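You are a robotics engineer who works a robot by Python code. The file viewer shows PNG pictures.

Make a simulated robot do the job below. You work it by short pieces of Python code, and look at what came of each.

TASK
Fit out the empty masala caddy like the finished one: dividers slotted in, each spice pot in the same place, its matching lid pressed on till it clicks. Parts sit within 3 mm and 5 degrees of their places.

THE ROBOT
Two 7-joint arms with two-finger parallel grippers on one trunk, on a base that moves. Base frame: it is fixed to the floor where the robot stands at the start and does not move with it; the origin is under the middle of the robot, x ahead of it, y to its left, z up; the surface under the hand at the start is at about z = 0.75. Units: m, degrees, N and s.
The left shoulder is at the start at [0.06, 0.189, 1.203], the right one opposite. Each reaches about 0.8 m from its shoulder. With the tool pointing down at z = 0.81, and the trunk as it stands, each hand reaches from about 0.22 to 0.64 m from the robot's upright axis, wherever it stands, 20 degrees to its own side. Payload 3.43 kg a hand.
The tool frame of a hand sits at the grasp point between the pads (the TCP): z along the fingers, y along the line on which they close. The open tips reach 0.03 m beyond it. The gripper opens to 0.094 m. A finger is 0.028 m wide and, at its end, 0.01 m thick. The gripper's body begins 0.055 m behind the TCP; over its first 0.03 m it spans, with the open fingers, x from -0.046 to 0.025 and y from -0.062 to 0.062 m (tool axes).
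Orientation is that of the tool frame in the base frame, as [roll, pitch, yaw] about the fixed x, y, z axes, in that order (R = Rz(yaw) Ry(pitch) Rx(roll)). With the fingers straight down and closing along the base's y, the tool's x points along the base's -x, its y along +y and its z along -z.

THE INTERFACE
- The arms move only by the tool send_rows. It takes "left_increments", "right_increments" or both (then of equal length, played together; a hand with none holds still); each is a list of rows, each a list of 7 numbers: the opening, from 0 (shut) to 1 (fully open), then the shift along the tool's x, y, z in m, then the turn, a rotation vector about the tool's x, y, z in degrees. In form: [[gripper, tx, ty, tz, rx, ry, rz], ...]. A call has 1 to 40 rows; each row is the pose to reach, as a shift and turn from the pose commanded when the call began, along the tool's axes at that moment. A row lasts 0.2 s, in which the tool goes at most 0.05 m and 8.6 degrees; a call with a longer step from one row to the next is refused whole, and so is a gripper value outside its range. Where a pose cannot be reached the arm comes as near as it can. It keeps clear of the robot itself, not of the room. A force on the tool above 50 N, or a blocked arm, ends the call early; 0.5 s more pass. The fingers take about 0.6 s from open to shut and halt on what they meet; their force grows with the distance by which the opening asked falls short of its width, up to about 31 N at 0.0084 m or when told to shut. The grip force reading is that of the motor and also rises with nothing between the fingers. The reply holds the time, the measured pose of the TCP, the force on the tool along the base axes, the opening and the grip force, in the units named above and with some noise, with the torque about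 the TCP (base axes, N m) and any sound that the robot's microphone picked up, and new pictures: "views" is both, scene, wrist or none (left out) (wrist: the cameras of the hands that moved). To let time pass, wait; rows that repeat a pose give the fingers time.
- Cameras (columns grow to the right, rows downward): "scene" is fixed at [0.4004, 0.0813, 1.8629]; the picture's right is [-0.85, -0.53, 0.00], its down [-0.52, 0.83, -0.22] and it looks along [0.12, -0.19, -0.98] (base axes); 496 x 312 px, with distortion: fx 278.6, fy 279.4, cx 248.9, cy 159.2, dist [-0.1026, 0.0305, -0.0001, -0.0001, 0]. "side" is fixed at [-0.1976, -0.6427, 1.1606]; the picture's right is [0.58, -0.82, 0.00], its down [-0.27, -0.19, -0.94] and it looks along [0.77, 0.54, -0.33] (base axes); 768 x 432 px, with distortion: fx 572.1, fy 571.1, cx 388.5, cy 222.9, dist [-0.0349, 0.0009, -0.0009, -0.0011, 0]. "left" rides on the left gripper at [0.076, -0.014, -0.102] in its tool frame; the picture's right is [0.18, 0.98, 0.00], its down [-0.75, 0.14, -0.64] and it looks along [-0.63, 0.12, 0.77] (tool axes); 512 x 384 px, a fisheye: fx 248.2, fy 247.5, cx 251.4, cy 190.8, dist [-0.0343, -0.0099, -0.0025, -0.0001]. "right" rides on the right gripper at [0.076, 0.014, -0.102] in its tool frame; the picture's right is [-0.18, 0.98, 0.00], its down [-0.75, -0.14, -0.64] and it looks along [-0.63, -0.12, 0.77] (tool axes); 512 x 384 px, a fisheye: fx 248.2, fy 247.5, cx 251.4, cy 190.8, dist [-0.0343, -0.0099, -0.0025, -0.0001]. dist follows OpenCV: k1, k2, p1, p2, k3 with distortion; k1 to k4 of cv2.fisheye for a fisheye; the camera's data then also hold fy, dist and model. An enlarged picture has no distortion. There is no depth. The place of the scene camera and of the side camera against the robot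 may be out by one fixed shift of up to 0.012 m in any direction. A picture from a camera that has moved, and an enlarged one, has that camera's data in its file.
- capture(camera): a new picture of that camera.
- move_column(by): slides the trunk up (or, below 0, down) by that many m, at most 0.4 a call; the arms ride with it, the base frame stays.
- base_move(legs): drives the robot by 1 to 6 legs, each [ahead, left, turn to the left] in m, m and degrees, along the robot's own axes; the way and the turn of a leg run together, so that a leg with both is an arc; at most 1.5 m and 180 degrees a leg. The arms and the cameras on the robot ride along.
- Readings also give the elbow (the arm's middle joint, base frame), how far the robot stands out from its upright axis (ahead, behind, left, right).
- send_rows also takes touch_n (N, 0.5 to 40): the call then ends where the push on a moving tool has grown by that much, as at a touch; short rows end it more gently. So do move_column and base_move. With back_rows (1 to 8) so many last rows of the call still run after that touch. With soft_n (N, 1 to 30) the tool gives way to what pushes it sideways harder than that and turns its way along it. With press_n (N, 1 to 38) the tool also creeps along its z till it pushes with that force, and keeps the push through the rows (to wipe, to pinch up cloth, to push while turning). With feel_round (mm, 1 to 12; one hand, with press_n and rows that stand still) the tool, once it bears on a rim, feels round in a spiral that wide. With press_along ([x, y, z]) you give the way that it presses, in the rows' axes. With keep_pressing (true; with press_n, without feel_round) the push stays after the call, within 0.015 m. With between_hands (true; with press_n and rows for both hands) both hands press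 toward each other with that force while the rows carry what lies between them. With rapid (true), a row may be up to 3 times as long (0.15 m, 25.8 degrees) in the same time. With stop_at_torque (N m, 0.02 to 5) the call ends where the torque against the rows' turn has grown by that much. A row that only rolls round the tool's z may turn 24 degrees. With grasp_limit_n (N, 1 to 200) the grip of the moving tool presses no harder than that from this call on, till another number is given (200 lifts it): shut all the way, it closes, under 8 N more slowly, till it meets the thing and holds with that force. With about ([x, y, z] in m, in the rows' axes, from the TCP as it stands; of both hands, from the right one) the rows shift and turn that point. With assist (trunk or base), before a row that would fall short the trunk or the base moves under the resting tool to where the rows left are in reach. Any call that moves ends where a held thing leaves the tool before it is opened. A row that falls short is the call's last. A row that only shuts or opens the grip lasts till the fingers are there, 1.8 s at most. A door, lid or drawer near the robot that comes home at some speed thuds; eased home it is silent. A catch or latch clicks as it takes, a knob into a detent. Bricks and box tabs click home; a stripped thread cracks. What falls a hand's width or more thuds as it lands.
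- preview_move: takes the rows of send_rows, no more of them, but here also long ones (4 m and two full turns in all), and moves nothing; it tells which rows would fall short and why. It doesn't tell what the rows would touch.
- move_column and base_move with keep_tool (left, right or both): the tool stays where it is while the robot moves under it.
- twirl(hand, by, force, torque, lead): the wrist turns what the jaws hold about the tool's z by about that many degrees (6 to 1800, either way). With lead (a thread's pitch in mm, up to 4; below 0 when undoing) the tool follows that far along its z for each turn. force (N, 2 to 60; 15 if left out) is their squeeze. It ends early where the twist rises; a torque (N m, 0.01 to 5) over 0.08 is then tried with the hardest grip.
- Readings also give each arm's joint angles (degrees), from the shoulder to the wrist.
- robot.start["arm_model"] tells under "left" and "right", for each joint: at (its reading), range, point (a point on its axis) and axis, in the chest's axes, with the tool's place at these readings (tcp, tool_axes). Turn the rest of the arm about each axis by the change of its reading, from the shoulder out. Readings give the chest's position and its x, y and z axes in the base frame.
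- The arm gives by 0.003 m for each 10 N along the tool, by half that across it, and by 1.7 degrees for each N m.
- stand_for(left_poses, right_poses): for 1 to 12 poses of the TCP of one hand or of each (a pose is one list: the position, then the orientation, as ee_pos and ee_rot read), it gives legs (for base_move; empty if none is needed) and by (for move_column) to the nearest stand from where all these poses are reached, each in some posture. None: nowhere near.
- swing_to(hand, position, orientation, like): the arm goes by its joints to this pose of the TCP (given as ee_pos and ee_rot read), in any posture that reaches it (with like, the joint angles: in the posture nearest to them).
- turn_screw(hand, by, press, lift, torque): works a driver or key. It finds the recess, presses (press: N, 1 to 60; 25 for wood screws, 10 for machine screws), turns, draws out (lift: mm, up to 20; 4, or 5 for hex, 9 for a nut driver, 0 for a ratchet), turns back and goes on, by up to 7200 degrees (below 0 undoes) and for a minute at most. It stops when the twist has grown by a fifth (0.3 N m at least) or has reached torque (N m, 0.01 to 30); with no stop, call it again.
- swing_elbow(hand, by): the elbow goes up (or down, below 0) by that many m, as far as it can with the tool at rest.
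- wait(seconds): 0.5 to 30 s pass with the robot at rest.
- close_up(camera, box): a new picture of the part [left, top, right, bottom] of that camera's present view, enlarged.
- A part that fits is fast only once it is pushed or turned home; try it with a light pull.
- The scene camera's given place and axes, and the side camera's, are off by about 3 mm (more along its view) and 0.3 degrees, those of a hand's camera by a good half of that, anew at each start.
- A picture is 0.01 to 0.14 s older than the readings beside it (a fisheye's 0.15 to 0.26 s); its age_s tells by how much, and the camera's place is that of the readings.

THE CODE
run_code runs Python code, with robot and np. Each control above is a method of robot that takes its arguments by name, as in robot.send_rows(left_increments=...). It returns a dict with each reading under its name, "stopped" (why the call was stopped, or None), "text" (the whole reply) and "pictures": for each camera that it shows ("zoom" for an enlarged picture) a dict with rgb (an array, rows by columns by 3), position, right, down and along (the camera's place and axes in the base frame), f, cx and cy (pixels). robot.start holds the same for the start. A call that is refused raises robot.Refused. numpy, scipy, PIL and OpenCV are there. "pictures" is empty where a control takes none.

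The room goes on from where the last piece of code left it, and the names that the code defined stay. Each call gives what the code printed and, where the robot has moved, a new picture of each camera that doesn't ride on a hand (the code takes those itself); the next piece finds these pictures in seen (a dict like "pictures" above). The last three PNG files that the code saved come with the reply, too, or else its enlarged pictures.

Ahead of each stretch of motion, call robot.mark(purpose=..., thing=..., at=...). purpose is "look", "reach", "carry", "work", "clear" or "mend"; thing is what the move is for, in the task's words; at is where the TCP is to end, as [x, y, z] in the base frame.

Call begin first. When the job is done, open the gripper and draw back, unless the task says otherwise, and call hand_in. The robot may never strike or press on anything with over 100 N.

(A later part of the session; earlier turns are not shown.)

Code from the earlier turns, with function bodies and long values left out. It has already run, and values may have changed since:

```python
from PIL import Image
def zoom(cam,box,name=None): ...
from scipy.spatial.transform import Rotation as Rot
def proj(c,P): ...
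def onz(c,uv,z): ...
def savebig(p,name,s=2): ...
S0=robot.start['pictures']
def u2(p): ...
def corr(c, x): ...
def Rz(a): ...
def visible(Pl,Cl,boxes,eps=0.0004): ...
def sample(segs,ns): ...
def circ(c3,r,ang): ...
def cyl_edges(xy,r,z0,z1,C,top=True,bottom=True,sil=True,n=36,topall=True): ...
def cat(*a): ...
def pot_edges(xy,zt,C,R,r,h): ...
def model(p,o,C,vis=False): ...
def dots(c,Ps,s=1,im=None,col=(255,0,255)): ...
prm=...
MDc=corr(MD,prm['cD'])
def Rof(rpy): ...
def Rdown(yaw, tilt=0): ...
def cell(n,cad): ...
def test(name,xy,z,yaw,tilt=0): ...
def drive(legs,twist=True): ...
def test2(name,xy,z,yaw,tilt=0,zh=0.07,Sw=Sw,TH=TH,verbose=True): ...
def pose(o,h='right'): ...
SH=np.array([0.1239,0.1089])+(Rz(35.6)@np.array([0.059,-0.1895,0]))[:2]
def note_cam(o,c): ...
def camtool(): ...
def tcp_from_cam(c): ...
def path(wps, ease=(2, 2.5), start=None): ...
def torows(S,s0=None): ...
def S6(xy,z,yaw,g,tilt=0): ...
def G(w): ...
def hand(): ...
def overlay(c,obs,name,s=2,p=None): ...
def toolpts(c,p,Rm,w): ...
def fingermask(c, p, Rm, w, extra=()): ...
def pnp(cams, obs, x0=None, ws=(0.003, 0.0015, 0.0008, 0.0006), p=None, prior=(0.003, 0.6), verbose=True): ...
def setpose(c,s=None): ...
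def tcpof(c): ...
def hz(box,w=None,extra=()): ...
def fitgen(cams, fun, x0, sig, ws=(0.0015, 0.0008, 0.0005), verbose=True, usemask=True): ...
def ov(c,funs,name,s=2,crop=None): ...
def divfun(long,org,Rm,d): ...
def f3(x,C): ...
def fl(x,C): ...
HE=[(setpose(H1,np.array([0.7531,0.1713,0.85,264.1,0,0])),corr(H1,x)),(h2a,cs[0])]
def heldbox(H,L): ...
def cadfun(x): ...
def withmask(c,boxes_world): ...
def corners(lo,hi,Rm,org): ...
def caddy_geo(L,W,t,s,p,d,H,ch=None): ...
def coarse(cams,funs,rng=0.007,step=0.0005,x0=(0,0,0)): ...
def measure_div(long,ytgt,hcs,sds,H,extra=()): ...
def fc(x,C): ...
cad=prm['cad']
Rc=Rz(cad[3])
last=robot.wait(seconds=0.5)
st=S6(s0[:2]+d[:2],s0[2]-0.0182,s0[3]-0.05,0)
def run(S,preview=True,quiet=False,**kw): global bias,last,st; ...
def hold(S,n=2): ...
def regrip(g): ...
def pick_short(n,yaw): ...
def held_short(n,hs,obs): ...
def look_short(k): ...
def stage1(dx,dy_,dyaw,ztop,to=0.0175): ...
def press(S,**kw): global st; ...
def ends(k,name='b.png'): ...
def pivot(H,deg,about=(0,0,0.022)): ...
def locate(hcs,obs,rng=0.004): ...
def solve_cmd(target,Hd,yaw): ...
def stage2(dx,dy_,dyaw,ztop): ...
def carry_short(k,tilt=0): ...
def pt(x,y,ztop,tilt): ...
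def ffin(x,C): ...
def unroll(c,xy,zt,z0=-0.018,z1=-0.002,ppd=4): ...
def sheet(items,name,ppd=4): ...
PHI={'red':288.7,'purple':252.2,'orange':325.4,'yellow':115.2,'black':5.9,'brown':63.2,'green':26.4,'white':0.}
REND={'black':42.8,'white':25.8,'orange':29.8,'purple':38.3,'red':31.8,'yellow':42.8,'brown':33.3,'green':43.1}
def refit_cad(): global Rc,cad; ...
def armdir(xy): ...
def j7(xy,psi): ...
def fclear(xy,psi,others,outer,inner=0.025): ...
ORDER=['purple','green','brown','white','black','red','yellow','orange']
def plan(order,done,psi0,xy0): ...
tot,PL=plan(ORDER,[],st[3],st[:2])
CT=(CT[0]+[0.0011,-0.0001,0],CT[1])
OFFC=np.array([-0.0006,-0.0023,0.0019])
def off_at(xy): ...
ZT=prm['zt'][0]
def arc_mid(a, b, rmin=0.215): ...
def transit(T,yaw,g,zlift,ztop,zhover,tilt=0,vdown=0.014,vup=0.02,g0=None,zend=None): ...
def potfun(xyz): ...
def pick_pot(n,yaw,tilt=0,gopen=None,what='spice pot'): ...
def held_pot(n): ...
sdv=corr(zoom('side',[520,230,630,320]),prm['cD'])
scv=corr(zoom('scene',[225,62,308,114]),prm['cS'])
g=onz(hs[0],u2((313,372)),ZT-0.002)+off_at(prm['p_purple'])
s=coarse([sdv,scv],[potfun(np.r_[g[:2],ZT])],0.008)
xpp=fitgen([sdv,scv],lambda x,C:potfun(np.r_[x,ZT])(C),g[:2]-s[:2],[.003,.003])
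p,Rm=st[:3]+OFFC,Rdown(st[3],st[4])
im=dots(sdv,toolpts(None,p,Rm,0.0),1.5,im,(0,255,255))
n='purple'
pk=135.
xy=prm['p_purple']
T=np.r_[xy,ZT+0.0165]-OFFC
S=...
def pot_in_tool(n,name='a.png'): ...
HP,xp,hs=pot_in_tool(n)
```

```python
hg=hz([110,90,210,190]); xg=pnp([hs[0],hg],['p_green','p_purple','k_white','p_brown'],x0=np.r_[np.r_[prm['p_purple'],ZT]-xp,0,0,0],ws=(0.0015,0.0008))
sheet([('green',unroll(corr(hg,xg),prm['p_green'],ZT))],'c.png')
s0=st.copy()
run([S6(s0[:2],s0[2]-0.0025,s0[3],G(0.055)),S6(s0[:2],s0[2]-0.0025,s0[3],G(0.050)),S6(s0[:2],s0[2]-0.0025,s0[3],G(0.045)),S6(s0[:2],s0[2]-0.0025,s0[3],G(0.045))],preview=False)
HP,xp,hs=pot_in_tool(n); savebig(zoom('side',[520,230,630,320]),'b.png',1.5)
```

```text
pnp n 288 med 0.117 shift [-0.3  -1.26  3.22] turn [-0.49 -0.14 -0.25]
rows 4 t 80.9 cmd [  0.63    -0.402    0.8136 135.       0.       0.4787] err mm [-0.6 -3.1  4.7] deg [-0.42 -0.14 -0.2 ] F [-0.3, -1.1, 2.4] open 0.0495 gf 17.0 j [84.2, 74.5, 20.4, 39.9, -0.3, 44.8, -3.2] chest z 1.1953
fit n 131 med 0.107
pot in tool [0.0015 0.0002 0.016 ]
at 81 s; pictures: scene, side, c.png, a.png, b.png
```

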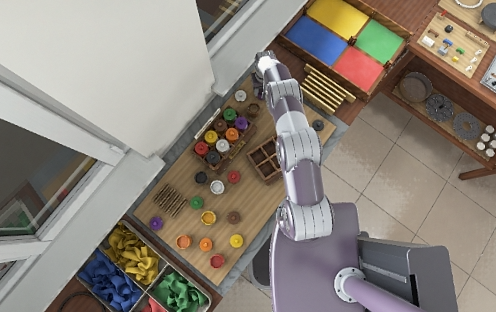

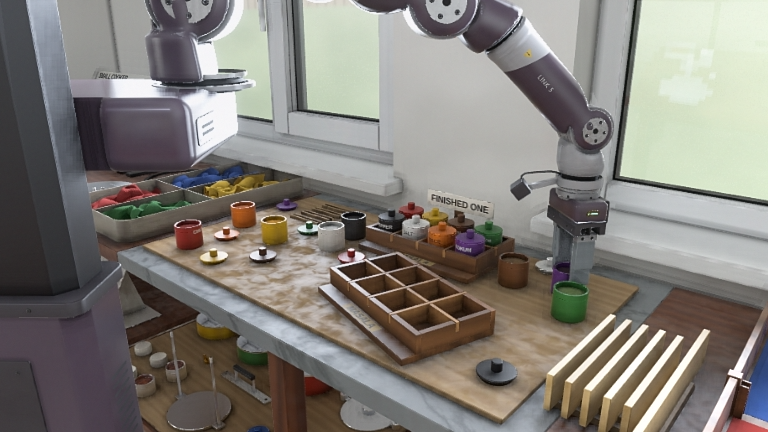

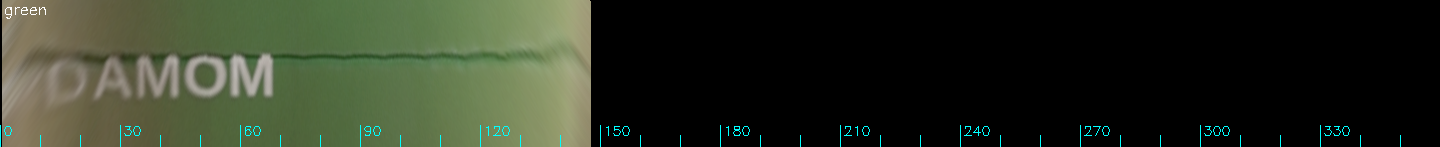

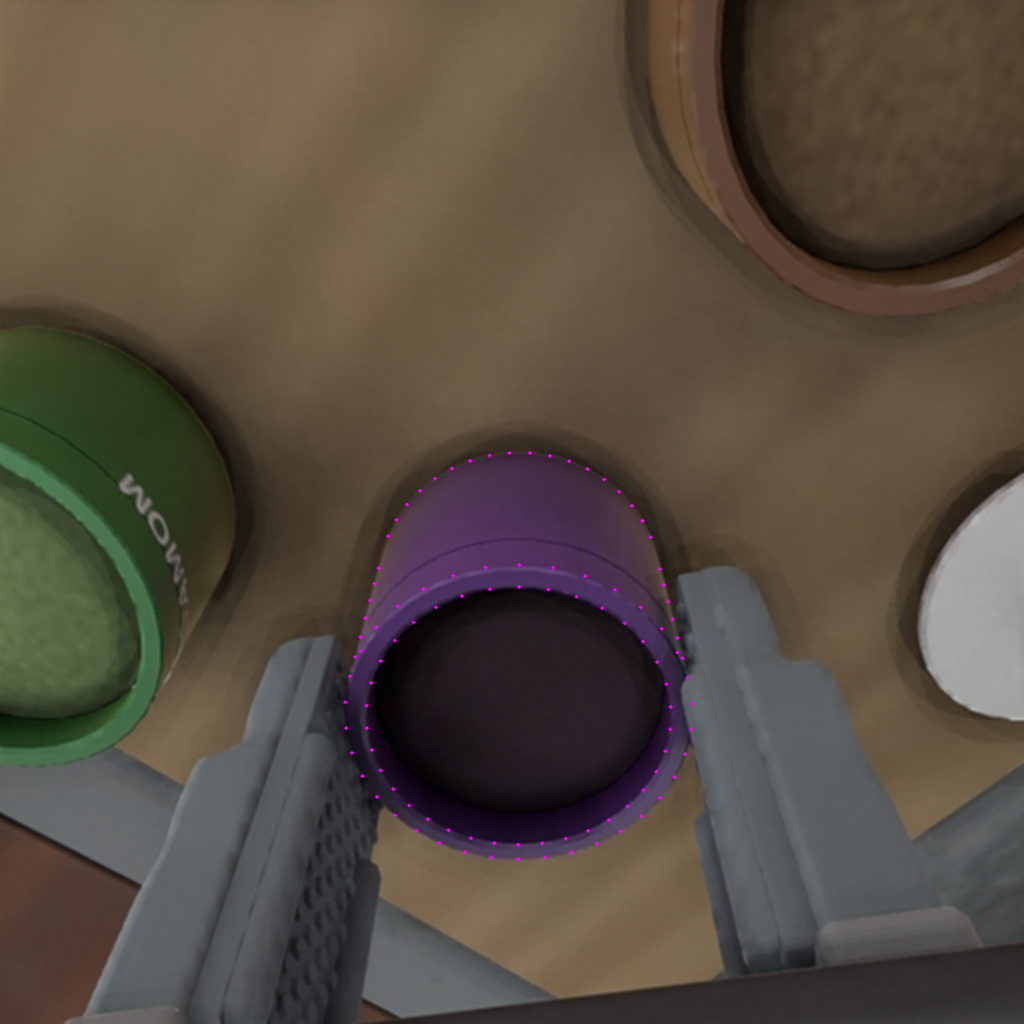

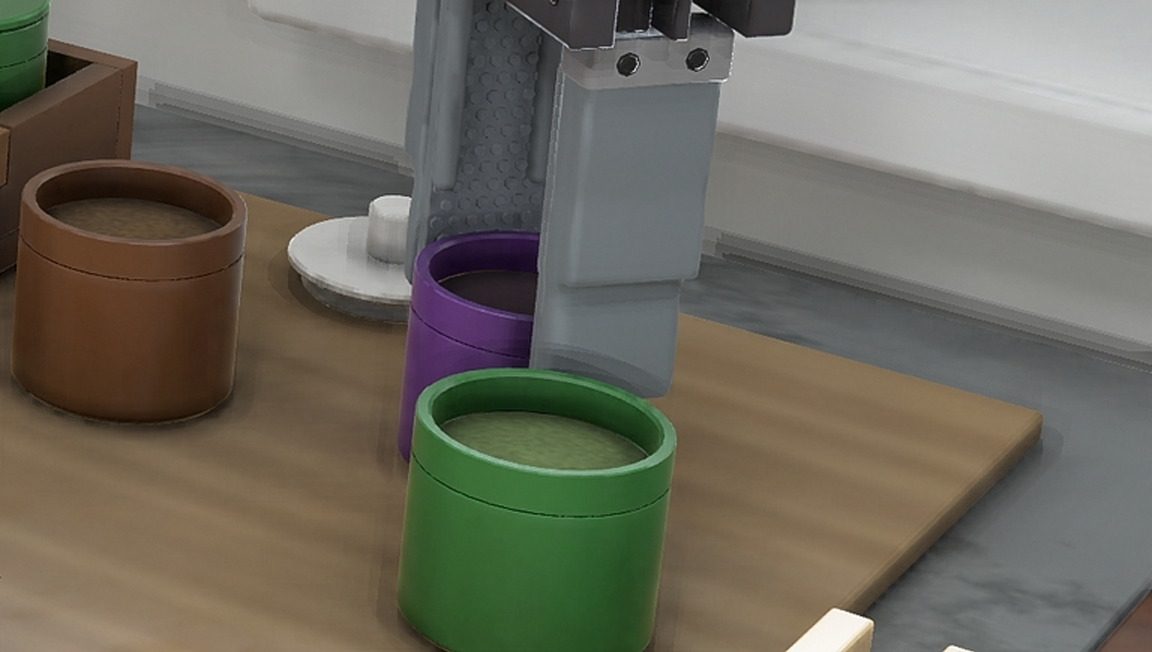

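```python
PHI['green']=25.5
GP=G(0.045); PLACED={}; LIDDED=set()
def filled_geo():
    L,W,t,s,p,d,H=prm['cad'][4:]; segs=[];ns=[]; boxes=[]
    ys=[-L/2,-p,0,p,L/2]
    for sg in(-1,1):
        for k in range(4):
            a,b=ys[k]+(0.005 if k else 0),ys[k+1]-(0.005 if k<3 else 0)
            segs+=[([sg*W/2,a,0],[sg*W/2,b,0]),([sg*(W/2-t),max(a,-L/2+t),0],[sg*(W/2-t),min(b,L/2-t),0])]; ns+=[10,10]
            segs+=[([sg*0.0025,max(a,-L/2+t),0],[sg*0.0025,min(b,L/2-t),0])]; ns+=[4]
        for s2 in(-1,1):
            segs+=[([s2*0.005,sg*L/2,0],[s2*W/2,sg*L/2,0]),([s2*0.005,sg*(L/2-t),0],[s2*(W/2-t),sg*(L/2-t),0]),([s2*W/2,sg*L/2,0],[s2*W/2,sg*L/2,-0.027])]; ns+=[10,10,4]
        for y in(-p,0,p): segs+=[([-W/2,y+sg*0.0025,0],[W/2,y+sg*0.0025,0])]; ns+=[12]
    boxes=[([-W/2,-L/2,-H],[W/2,L/2,0])]
    P,T=sample(segs,ns); return P,T,boxes
_model0=model
def model(p,o,C,vis=False):
    if o=='cadf':
        P,T,B=filled_geo(); x=p['cad']; Rm=Rz(x[3]); v=visible(P,(C-x[:3])@Rm,B); return (P@Rm.T+x[:3],T@Rm.T,v) if vis else P@Rm.T+x[:3]
    return _model0(p,o,C,vis)
def cylhull(xy,z0,z1,r):
    a=np.linspace(0,2*np.pi,24); return np.vstack([circ([*xy,z0],r,a)[0],circ([*xy,z1],r,a)[0]])
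ZR=cad[2]+0.0168
def placed_hulls(skip=()):
    out=[]
    for m,q in PLACED.items():
        if m in skip: continue
        out.append(cylhull(q,cad[2],ZR+(0.004 if m in LIDDED else 0.0005),0.026))
        if m in LIDDED: out.append(cylhull(q,ZR,ZR+0.017,0.008))
    return out
def carry_pot(n,yaw):
    c=cell(n,cad); T=np.r_[c,ZR]-Rdown(yaw)@HP-OFFC
    robot.mark(purpose='carry',thing=n+' spice pot',at=[float(v) for v in T])
    run(hold(transit(T,yaw,GP,st[2]+0.035,0.889,T[2]+0.033,vup=0.016),2))
def sidezoom(P,w=64):
    q=proj(S0['side'],[P])[0]; h=w*9/16; return corr(zoom('side',[int(q[0]-w),int(q[1]-h),int(q[0]+w),int(q[1]+h)]),prm['cD'])
def look_pot(n):
    hs=[hz([100,0,400,250]),hz([170,50,330,210]),hz([60,20,230,220]),hz([280,10,440,200])]
    p,Rm=tcpof(hs[0]); x0=p+Rm@HP
    def pf(x,C):
        P,T,v=potfun(np.zeros(3))(C-x0); Q=Rot.from_rotvec([x[3],x[4],0],degrees=True).as_matrix(); return P@Q.T+x0+x[:3],T@Q.T,v
    xp=fitgen(hs[:2],pf,np.zeros(5),[.001,.001,.0005,1,1]); rim=x0+xp[:3]; bot=rim+Rot.from_rotvec([xp[3],xp[4],0],degrees=True).apply([0,0,-0.044])
    hl=[cylhull(rim[:2],rim[2]-0.046,rim[2]+0.001,0.027)]+[h-OFFC for h in placed_hulls()]
    x=locate([withmask(c,hl) for c in hs],['cadf']); cs=[corr(c,x) for c in hs]; HE.append((hs[0],cs[0]))
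    Q=Rot.from_rotvec(x[3:]).as_matrix(); tr=lambda q:cs[0]['position']+Q@(q-hs[0]['position'])
    c3=np.r_[cell(n,cad),ZR]; o=tr(rim)-c3; ob=tr(bot)-c3
    print('slip',np.round(xp*[1e3,1e3,1e3,1,1],2),'rim offset',np.round(o*1e3,2),'bottom',np.round(ob[:2]*1e3,2),'model-cmd',np.round((tcpof(cs[0])[0]-st[:3])*1e3,2))
    sv=sidezoom(tr(rim)-[0,0,0.02]); sv['mask']=fingermask(sv,*tcpof(cs[0]),0.05)
    xs=fitgen([sv],lambda x,C:potfun(tr(rim)+x)(C),np.zeros(3),[.001,.001,.001]); print('side cam shift',np.round(xs*1e3,2))
    ov(cs[0],[potfun(tr(rim)),lambda C:model(prm,'cadf',C,True)],'a.png'); ov(sv,[potfun(tr(rim)+xs)],'b.png',1.2)
    sheet([(n+' side; right end wanted at %.1f'%(cad[3]+180+REND[n]),unroll(sv,(tr(rim)+xs)[:2],(tr(rim)+xs)[2])),('hand',unroll(cs[1],tr(rim)[:2],tr(rim)[2]))],'c.png')
    return (o+np.r_[ob[:2],o[2]])/2
pl=pk+cad[3]+180-PHI[n]; print(pl)
carry_pot(n,pl); o=look_pot(n)
```

```text
41.42050166318202
rows 20 t 85.6 cmd [ 0.372  -0.2944  0.8606 41.4205  0.      0.4787] err mm [-2.9 -1.7  3.2] deg [-0.08 -0.21  0.08] F [-0.9, 0.3, -1.0] open 0.0495 gf 16.9 j [108.7, 25.6, 54.0, 93.1, 1.7, 7.1, 63.6] chest z 1.1961
fit n 138 med 0.083
pnp n 422 med 0.098 shift [-2.54 -1.88  3.65] turn [ 0.04 -0.1   0.11]
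slip [-0.01 -0.01 -0.03  0.27 -0.45] rim offset [-1.68  0.36 34.57] bottom [-1.26  0.6 ] model-cmd [-2.29 -1.94  3.5 ]
fit n 69 med 0.149
side cam shift [ 0.07 -0.33 -1.33]
at 86 s; pictures: scene, side, a.png, b.png, c.png
```

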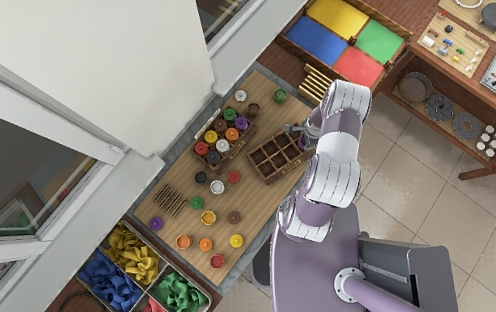

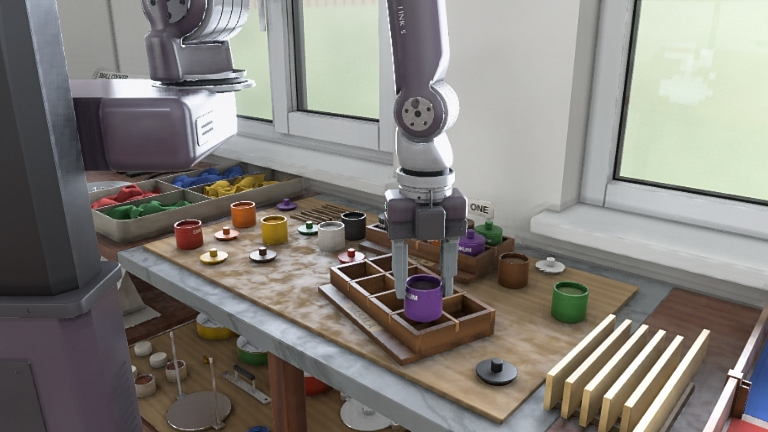

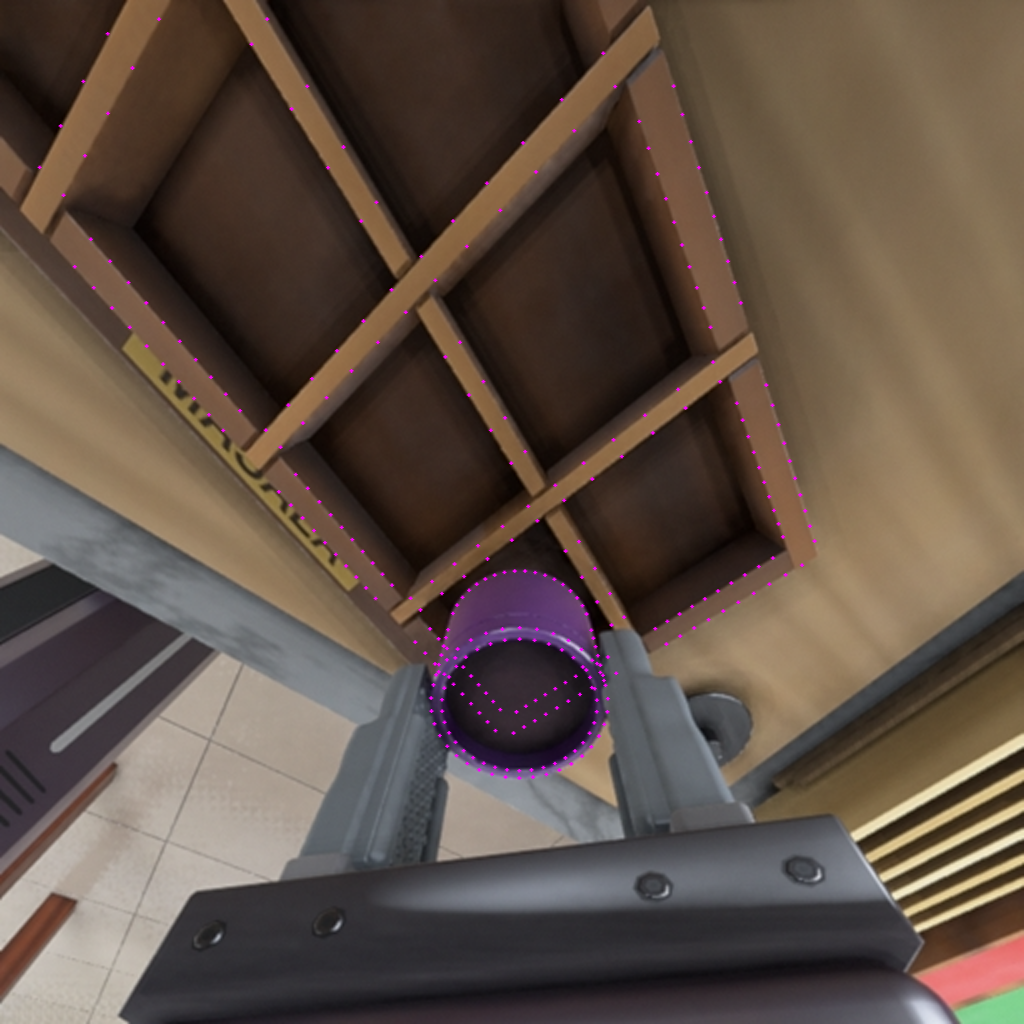

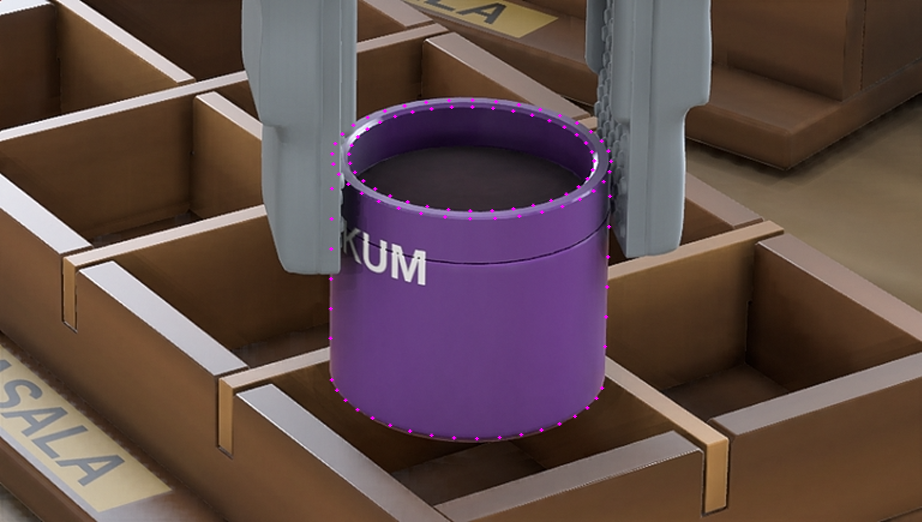

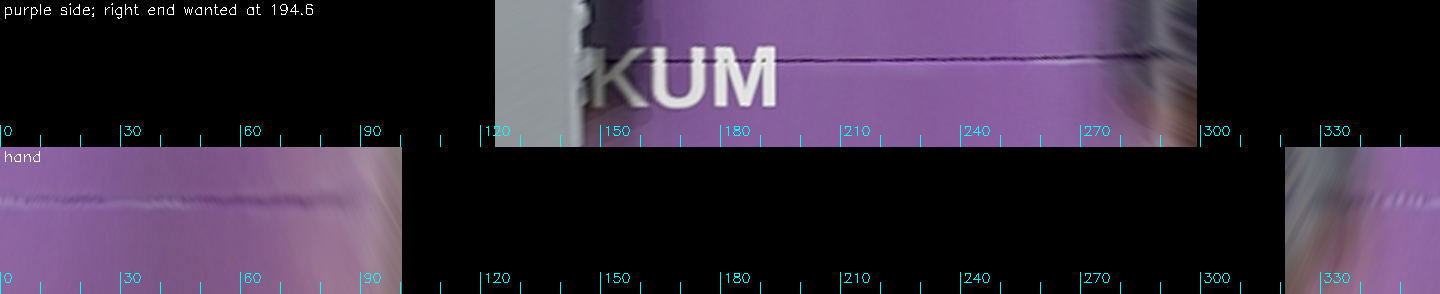

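```python
def set_pot(n,o,dyaw=0,zt=None):
    s0=st.copy(); zt=o[2] if zt is None else zt; z0=pose(last)[0][2]
    zs=list(np.arange(0.002,zt-0.003,0.005))+[zt-0.002,zt,zt+0.002]
    run([S6(s0[:2]-o[:2]*min(1,(i+1)/2),s0[2]-z,s0[3]+dyaw*min(1,(i+1)/3),GP) for i,z in enumerate(zs)],touch_n=4)
    print('down',z0-pose(last)[0][2],'of',zt); PLACED[n]=cell(n,cad)
    sv=sidezoom(np.r_[cell(n,cad),ZR-0.01]); ov(sv,[potfun(np.r_[cell(n,cad),ZR])],'b.png',1.2)
set_pot(n,o,0.5,0.0337)
```

```text
rows 9 t 88.1 cmd [ 0.3735 -0.2948  0.8255 41.9205  0.      0.4787] err mm [-0.2 -3.1  3.5] deg [ 0.13 -0.15  0.18] F [0.4, -0.1, -0.3] open 0.0495 gf 17.2 j [108.1, 32.2, 55.0, 88.2, 2.4, 4.5, 63.0] chest z 1.1961
  >> ["stopped in row 9 (right hand): the force on the tool changed by as much as was asked; the commanded pose now lies on the row's line, as far along as the tool got"]
down 0.03480000000000005 of 0.0337
at 88 s; pictures: scene, side, b.png
```

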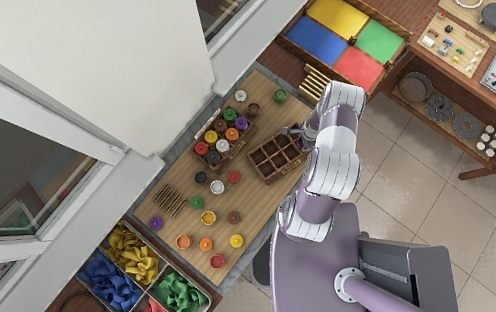

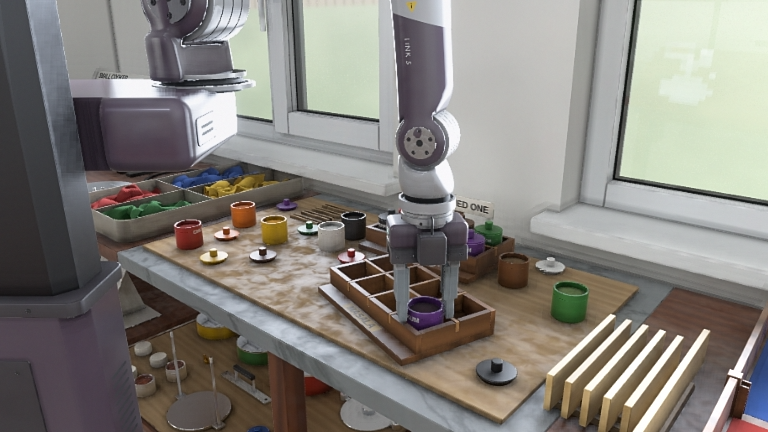

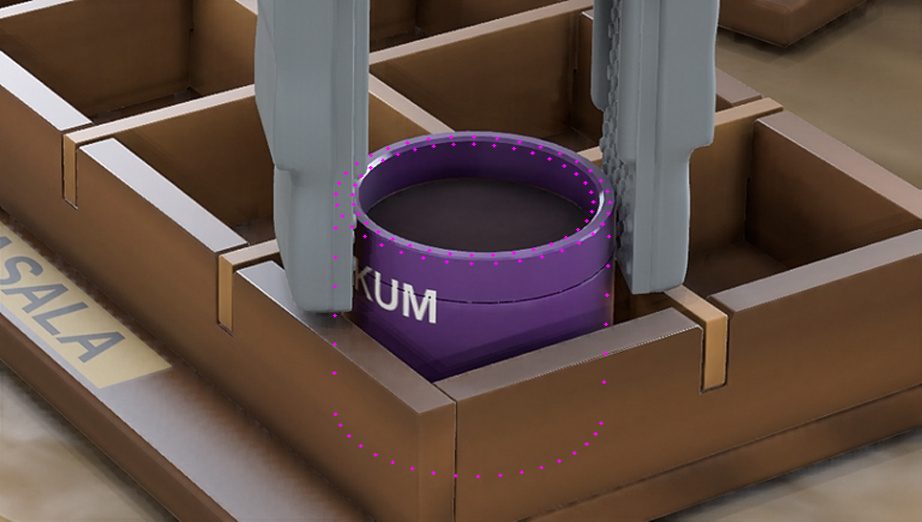

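```python
def seat(n,save=True):
    hs=[hz([100,0,400,250]),hz([170,50,330,210]),hz([60,20,230,220]),hz([280,10,440,200])]
    c=cell(n,cad); hl=[cylhull(c,cad[2],ZR+0.001,0.028)-OFFC]+[h-OFFC for h in placed_hulls([n])]
    x=locate([withmask(h,hl) for h in hs],['cadf']); cs=[corr(h,x) for h in hs]
    sv=sidezoom(np.r_[c,ZR-0.01]); sv['mask']=fingermask(sv,*tcpof(cs[0]),last['right_opening'])
    def rim(x,C):
        P,T=cat(cyl_edges(x[:2],0.0249,x[2],x[2],C,bottom=False,sil=False),cyl_edges(x[:2],0.0219,x[2],x[2],C,bottom=False,sil=False)); return P,T,np.ones(len(P),bool)
    p,Rm=tcpof(cs[0]); g=p+Rm@HP
    a=fitgen(cs[:2],rim,g,[.002,.002,.001],verbose=False); b=fitgen(cs[:2]+[sv],rim,a,[.002,.002,.001],verbose=False)
    print('seat hand',np.round((a-np.r_[c,ZR])*1e3,2),'both',np.round((b-np.r_[c,ZR])*1e3,2),'in caddy axes',np.round(Rc.T@(b-np.r_[c,ZR])*1e3,2),'model-cmd',np.round((p-st[:3])*1e3,2))
    if save: ov(cs[1],[lambda C:rim(b,C),lambda C:model(prm,'cadf',C,True)],'a.png'); ov(sv,[lambda C:rim(b,C),lambda C:model(prm,'cadf',C,True)],'b.png',1.2)
    PLACED[n]=b[:2]; return b-np.r_[c,ZR]
e=seat(n)
```

```text
pnp n 344 med 0.099 shift [-0.49 -1.79  4.6 ] turn [-0.05 -0.08  0.16]
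seat hand [ 1.67 -0.36  0.28] both [ 1.6  -0.39  0.15] in caddy axes [1.63 0.28 0.15] model-cmd [-0.24 -2.06  4.55]
at 88 s; pictures: a.png, b.png
```

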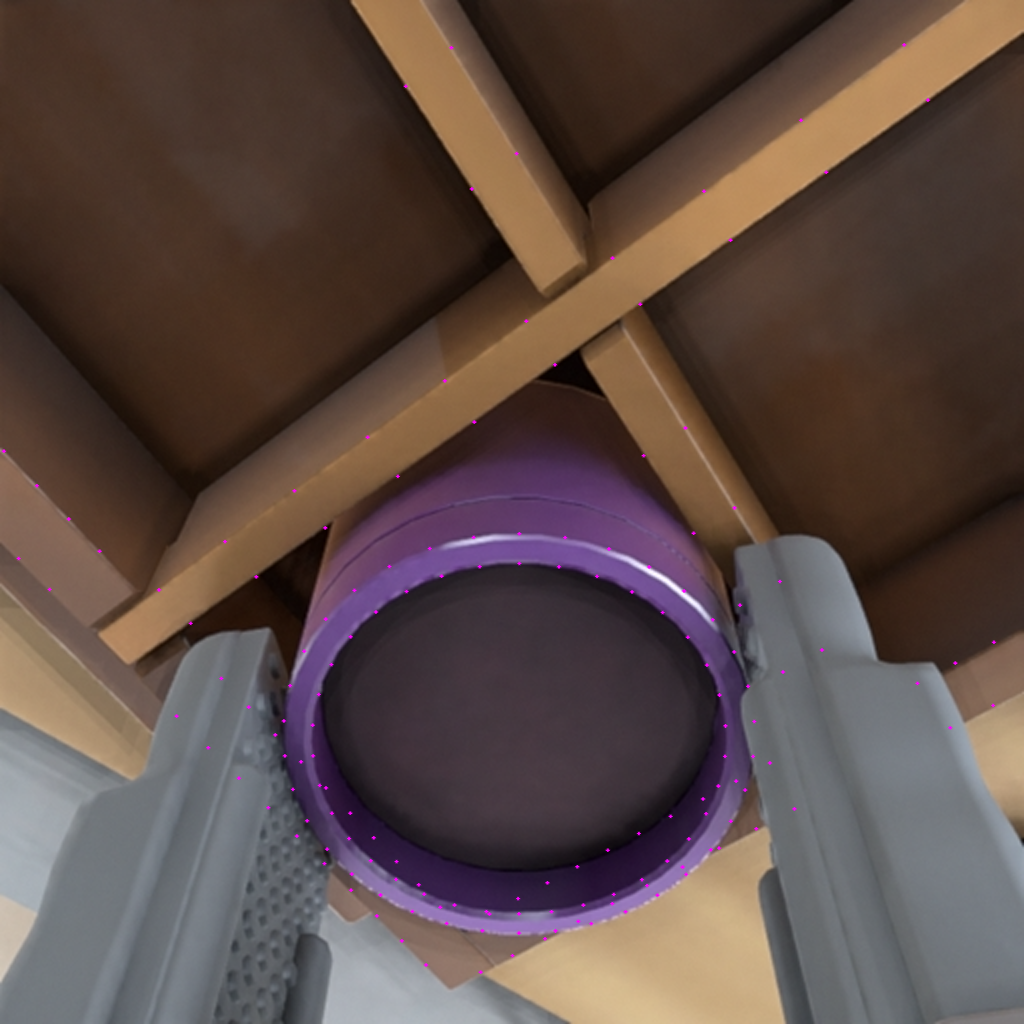

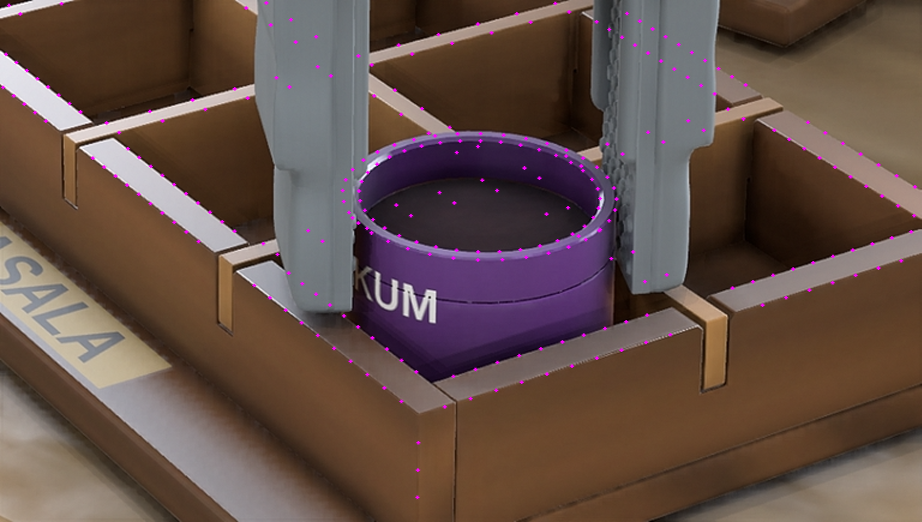

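```python
OFFC=np.array([-0.0010,-0.0020,0.0038])
def off_at(xy):
    f=np.clip((xy[1]+0.2)/0.37,0,1); return OFFC+f*np.array([0.0003,0.001,-0.0004])
def pick_pot(n,yaw,gopen=G(0.056),what='spice pot in the caddy',close=True):
    global HP
    xy=prm['p_'+n]; T=np.r_[xy,ZT+0.016]-off_at(xy)
    robot.mark(purpose='clear',thing=what,at=[float(st[0]),float(st[1]),float(st[2]+0.03)])
    regrip(gopen)
    robot.mark(purpose='reach',thing=n+' spice pot',at=[float(v) for v in T])
    run(transit(T,yaw,G(0.064),0.85,0.878,0.845,zend=T[2]))
    HP,xp,hs=pot_in_tool(n)
    if close:
        if abs(HP[0])>0.004 or abs(HP[1])>0.003 or not 0.0135<HP[2]<0.0185: print('NOT CLOSING'); return False
        return close_pot(n)
def close_pot(n):
    global HP
    s=st.copy(); run([np.r_[s[:5],g] for g in(G(0.052),GP,GP)],preview=False)
    HP,xp,hs=pot_in_tool(n); return 0.047<last['right_opening']<0.051
def nextplan():
    global PL
    rest=[m for m in ORDER if m not in PLACED]; tot,PL=plan(rest,list(PLACED),st[3],st[:2])
    print([(m,round(pk),round(pl),round(c1*1e3,1),round(c2*1e3,1)) for m,pk,pl,c1,c2 in PL]); return PL[0][:3]
n,pk,pl=nextplan()
if pick_pot(n,pk):
    carry_pot(n,pl); o=look_pot(n)
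```

```text
[('green', -10, 121, np.float64(9.3), 30.0), ('brown', 8, 101, np.float64(9.3), 30.0), ('white', 35, 191, np.float64(19.7), np.float64(22.3)), ('black', 131, 281, np.float64(9.3), 30.0), ('red', 279, 146, np.float64(20.8), 30.0), ('yellow', 160, 201, np.float64(3.0), 30.0), ('orange', 280, 111, np.float64(3.0), 30.0)]
rows 1 t 88.8 cmd [ 0.3735 -0.2948  0.8255 41.9205  0.      0.5957] err mm [-0.3 -2.8  3.2] deg [ 0.13 -0.15  0.18] F [-0.4, -0.2, 0.6] open 0.0565 gf 0.0 j [108.1, 32.3, 55.0, 88.2, 2.3, 4.5, 63.1] chest z 1.1961
rows 14 t 92.1 cmd [ 0.5597 -0.4282  0.8137 -9.5     0.      0.6809] err mm [-1.5 -4.9  4.1] deg [-0.02 -0.1   0.2 ] F [0.8, -0.6, 0.4] open 0.0636 gf 0.0 j [92.3, 68.5, 24.7, 47.1, 0.1, 39.5, 132.6] chest z 1.1947
fit n 178 med 0.063
pot in tool [-0.0008 -0.0013  0.0161]
rows 3 t 93.0 cmd [ 0.5597 -0.4282  0.8137 -9.5     0.      0.4787] err mm [ 0.5 -3.   4.9] deg [-0.   0.   0.2] F [-0.3, 1.2, 0.3] open 0.0487 gf 13.1 j [92.2, 68.8, 24.5, 46.8, -0.1, 39.8, 132.8] chest z 1.1947
fit n 124 med 0.061
pot in tool [-0.0009  0.0001  0.016 ]
rows 24 t 98.2 cmd [  0.4271  -0.3168   0.8586 121.3205   0.       0.4787] err mm [-1.6 -2.1  4.4] deg [-0.    0.    0.08] F [-0.3, -1.2, -0.3] open 0.0487 gf 12.9 j [100.7, 31.6, 48.4, 87.1, 0.1, 12.7, -6.6] chest z 1.1947
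fit n 140 med 0.084
pnp n 437 med 0.123 shift [-0.52 -2.13  3.41] turn [-0.06 -0.06 -0.33]
slip [0.01 0.07 0.09 0.07 0.35] rim offset [ 0.2  -0.35 32.81] bottom [-0.02 -0.34] model-cmd [-0.83 -2.4   3.52]
fit n 53 med 0.156
side cam shift [-1.48 -0.3   0.34]
at 98 s; pictures: scene, side, a.png, b.png, c.png
```

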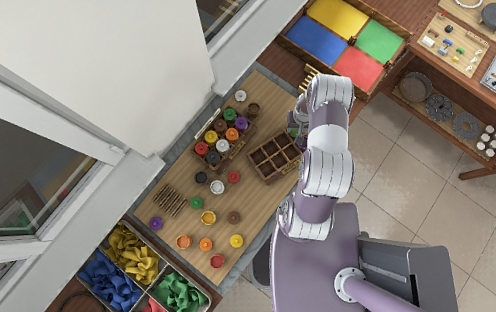

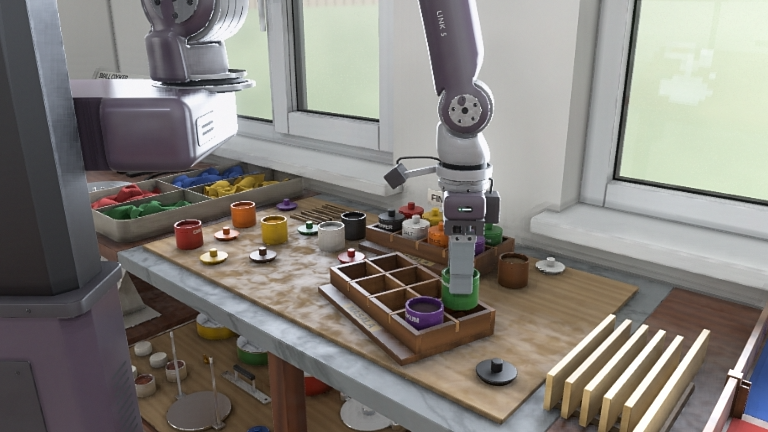

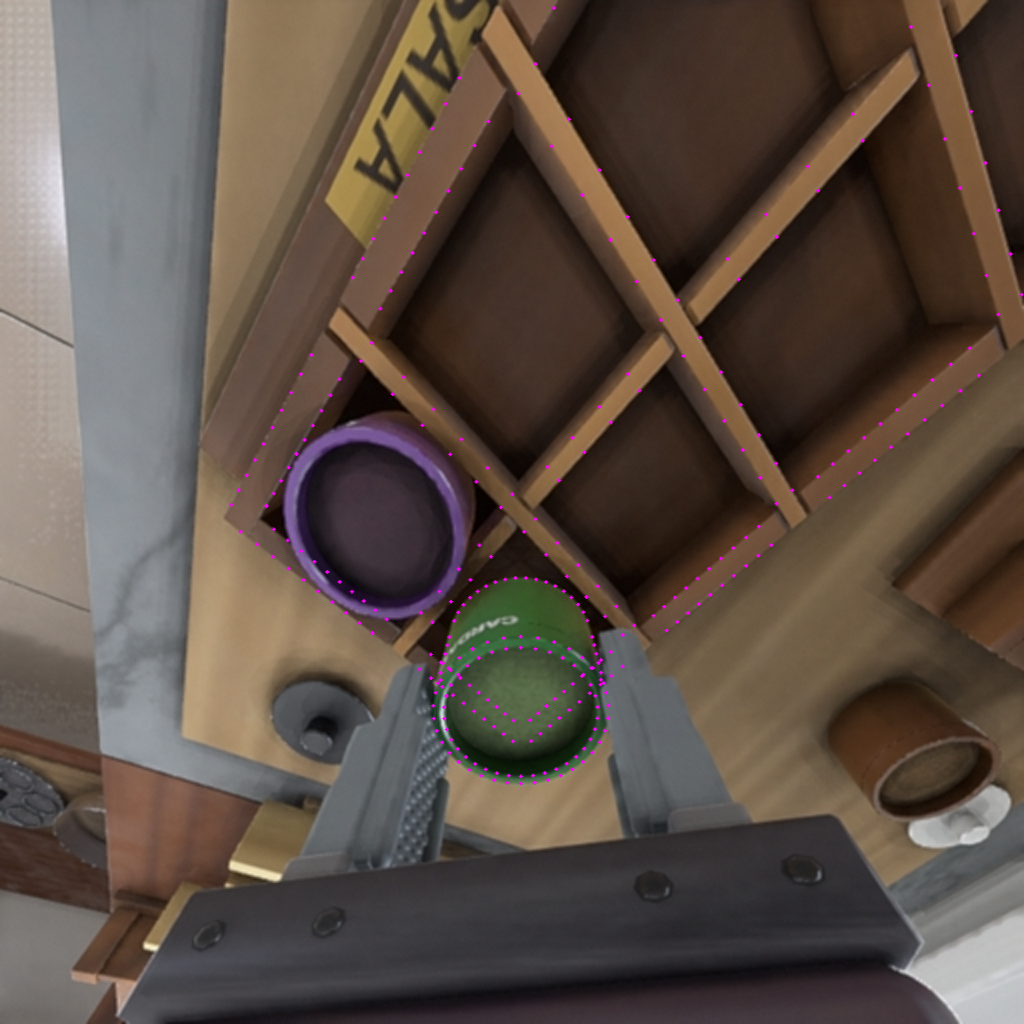

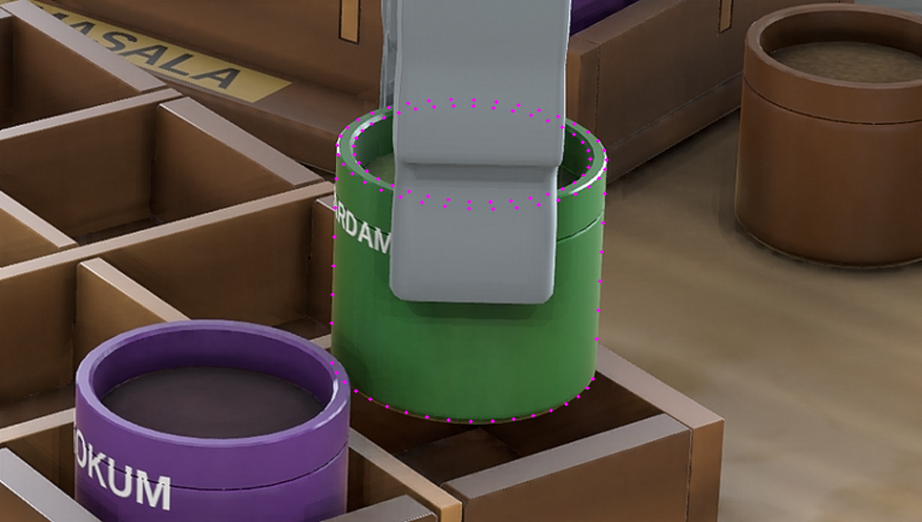

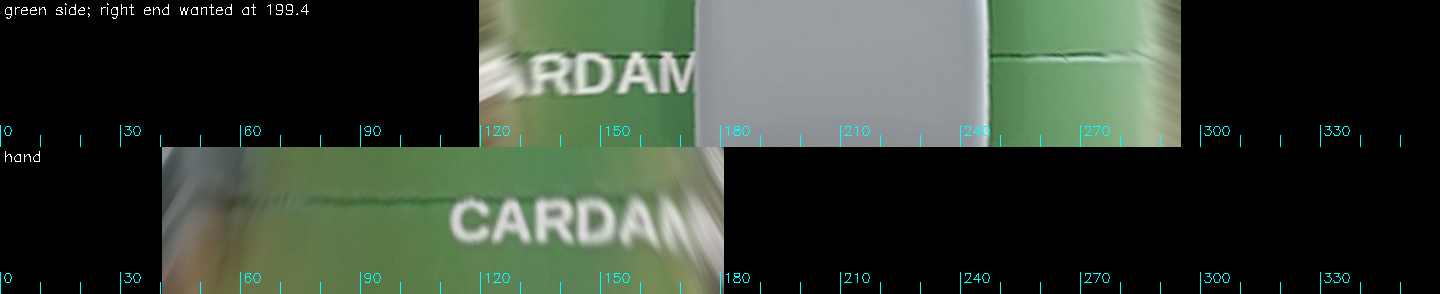

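```python
def set_and_next(n,o,dyaw=0,go=True):
    set_pot(n,o,dyaw); e=seat(n,False)
    if np.linalg.norm(e[:2])>0.0021 or abs(e[2])>0.0012: print('CHECK SEAT'); seat(n); return None
    if not go: return None
    m,pk,pl=nextplan()
    if pick_pot(m,pk):
        carry_pot(m,pl); return m,look_pot(m)
res_=set_and_next(n,o)
if res_: n,o=res_
```

```text
rows 9 t 100.6 cmd [  0.427   -0.3165   0.8251 121.3205   0.       0.4787] err mm [-2.8 -3.3  4.3] deg [-0.    0.    0.08] F [0.1, 0.6, -1.4] open 0.0487 gf 13.1 j [100.7, 37.7, 49.1, 82.9, 0.1, 10.2, -6.7] chest z 1.1946
  >> ["stopped in row 9 (right hand): the force on the tool changed by as much as was asked; the commanded pose now lies on the row's line, as far along as the tool got"]
down 0.03359999999999996 of 0.032809260610805246
pnp n 337 med 0.111 shift [-1.17 -2.33  4.35] turn [0.01 0.   0.23]
seat hand [ 0.12 -0.01 -0.24] both [ 0.12  0.04 -0.13] in caddy axes [ 0.1   0.09 -0.13] model-cmd [-0.87 -2.21  4.34]
[('brown', 8, 101, np.float64(9.3), 30.0), ('white', 35, 191, np.float64(19.7), np.float64(22.3)), ('black', 131, 281, np.float64(9.3), 30.0), ('red', 279, 146, np.float64(20.8), 30.0), ('yellow', 160, 201, np.float64(3.0), 30.0), ('orange', 280, 111, np.float64(3.0), 30.0)]
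rows 1 t 101.1 cmd [  0.427   -0.3165   0.8251 121.3205   0.       0.5957] err mm [-2.4 -3.6  4.5] deg [-0.17 -0.1   0.38] F [0.2, -0.7, 0.4] open 0.0559 gf 0.0 j [100.6, 37.7, 49.0, 82.8, 0.0, 10.3, -6.5] chest z 1.1947
rows 21 t 106.4 cmd [ 0.6196 -0.3144  0.8137  8.2     0.      0.6809] err mm [-0.6 -3.6  5.8] deg [ 0.03 -0.2   0.2 ] F [0.2, 0.0, -0.6] open 0.0638 gf 0.0 j [78.1, 57.6, 32.9, 60.1, 0.3, 29.2, 128.9] chest z 1.1947
fit n 179 med 0.081
pot in tool [-0.0012 -0.001   0.0174]
rows 3 t 107.4 cmd [ 0.6196 -0.3144  0.8137  8.2     0.      0.4787] err mm [-1.1 -3.6  5.7] deg [ 0.11 -0.08  0.2 ] F [-0.8, 0.7, 1.0] open 0.049 gf 12.8 j [78.1, 57.7, 32.9, 60.0, 0.2, 29.3, 129.0] chest z 1.1947
fit n 133 med 0.087
pot in tool [-0.0001  0.0001  0.0175]
rows 20 t 111.5 cmd [  0.4513  -0.2634   0.8601 101.3205   0.       0.4787] err mm [-2.7 -2.8  6.3] deg [-0.06 -0.22  0.28] F [0.5, -0.3, -0.9] open 0.049 gf 13.0 j [92.5, 27.2, 51.1, 94.0, 1.6, 7.7, 20.1] chest z 1.1947
fit n 139 med 0.122
pnp n 453 med 0.116 shift [-0.58 -2.09  5.49] turn [-0.14 -0.07  0.13]
slip [ 0.    0.08 -0.05 -0.02  0.24] rim offset [ 0.73 -0.3  34.83] bottom [ 0.6  -0.42] model-cmd [-0.29 -2.34  5.69]
fit n 31 med 0.155
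side cam shift [-0.66 -0.65 -0.08]
at 112 s; pictures: scene, side, a.png, b.png, c.png
```

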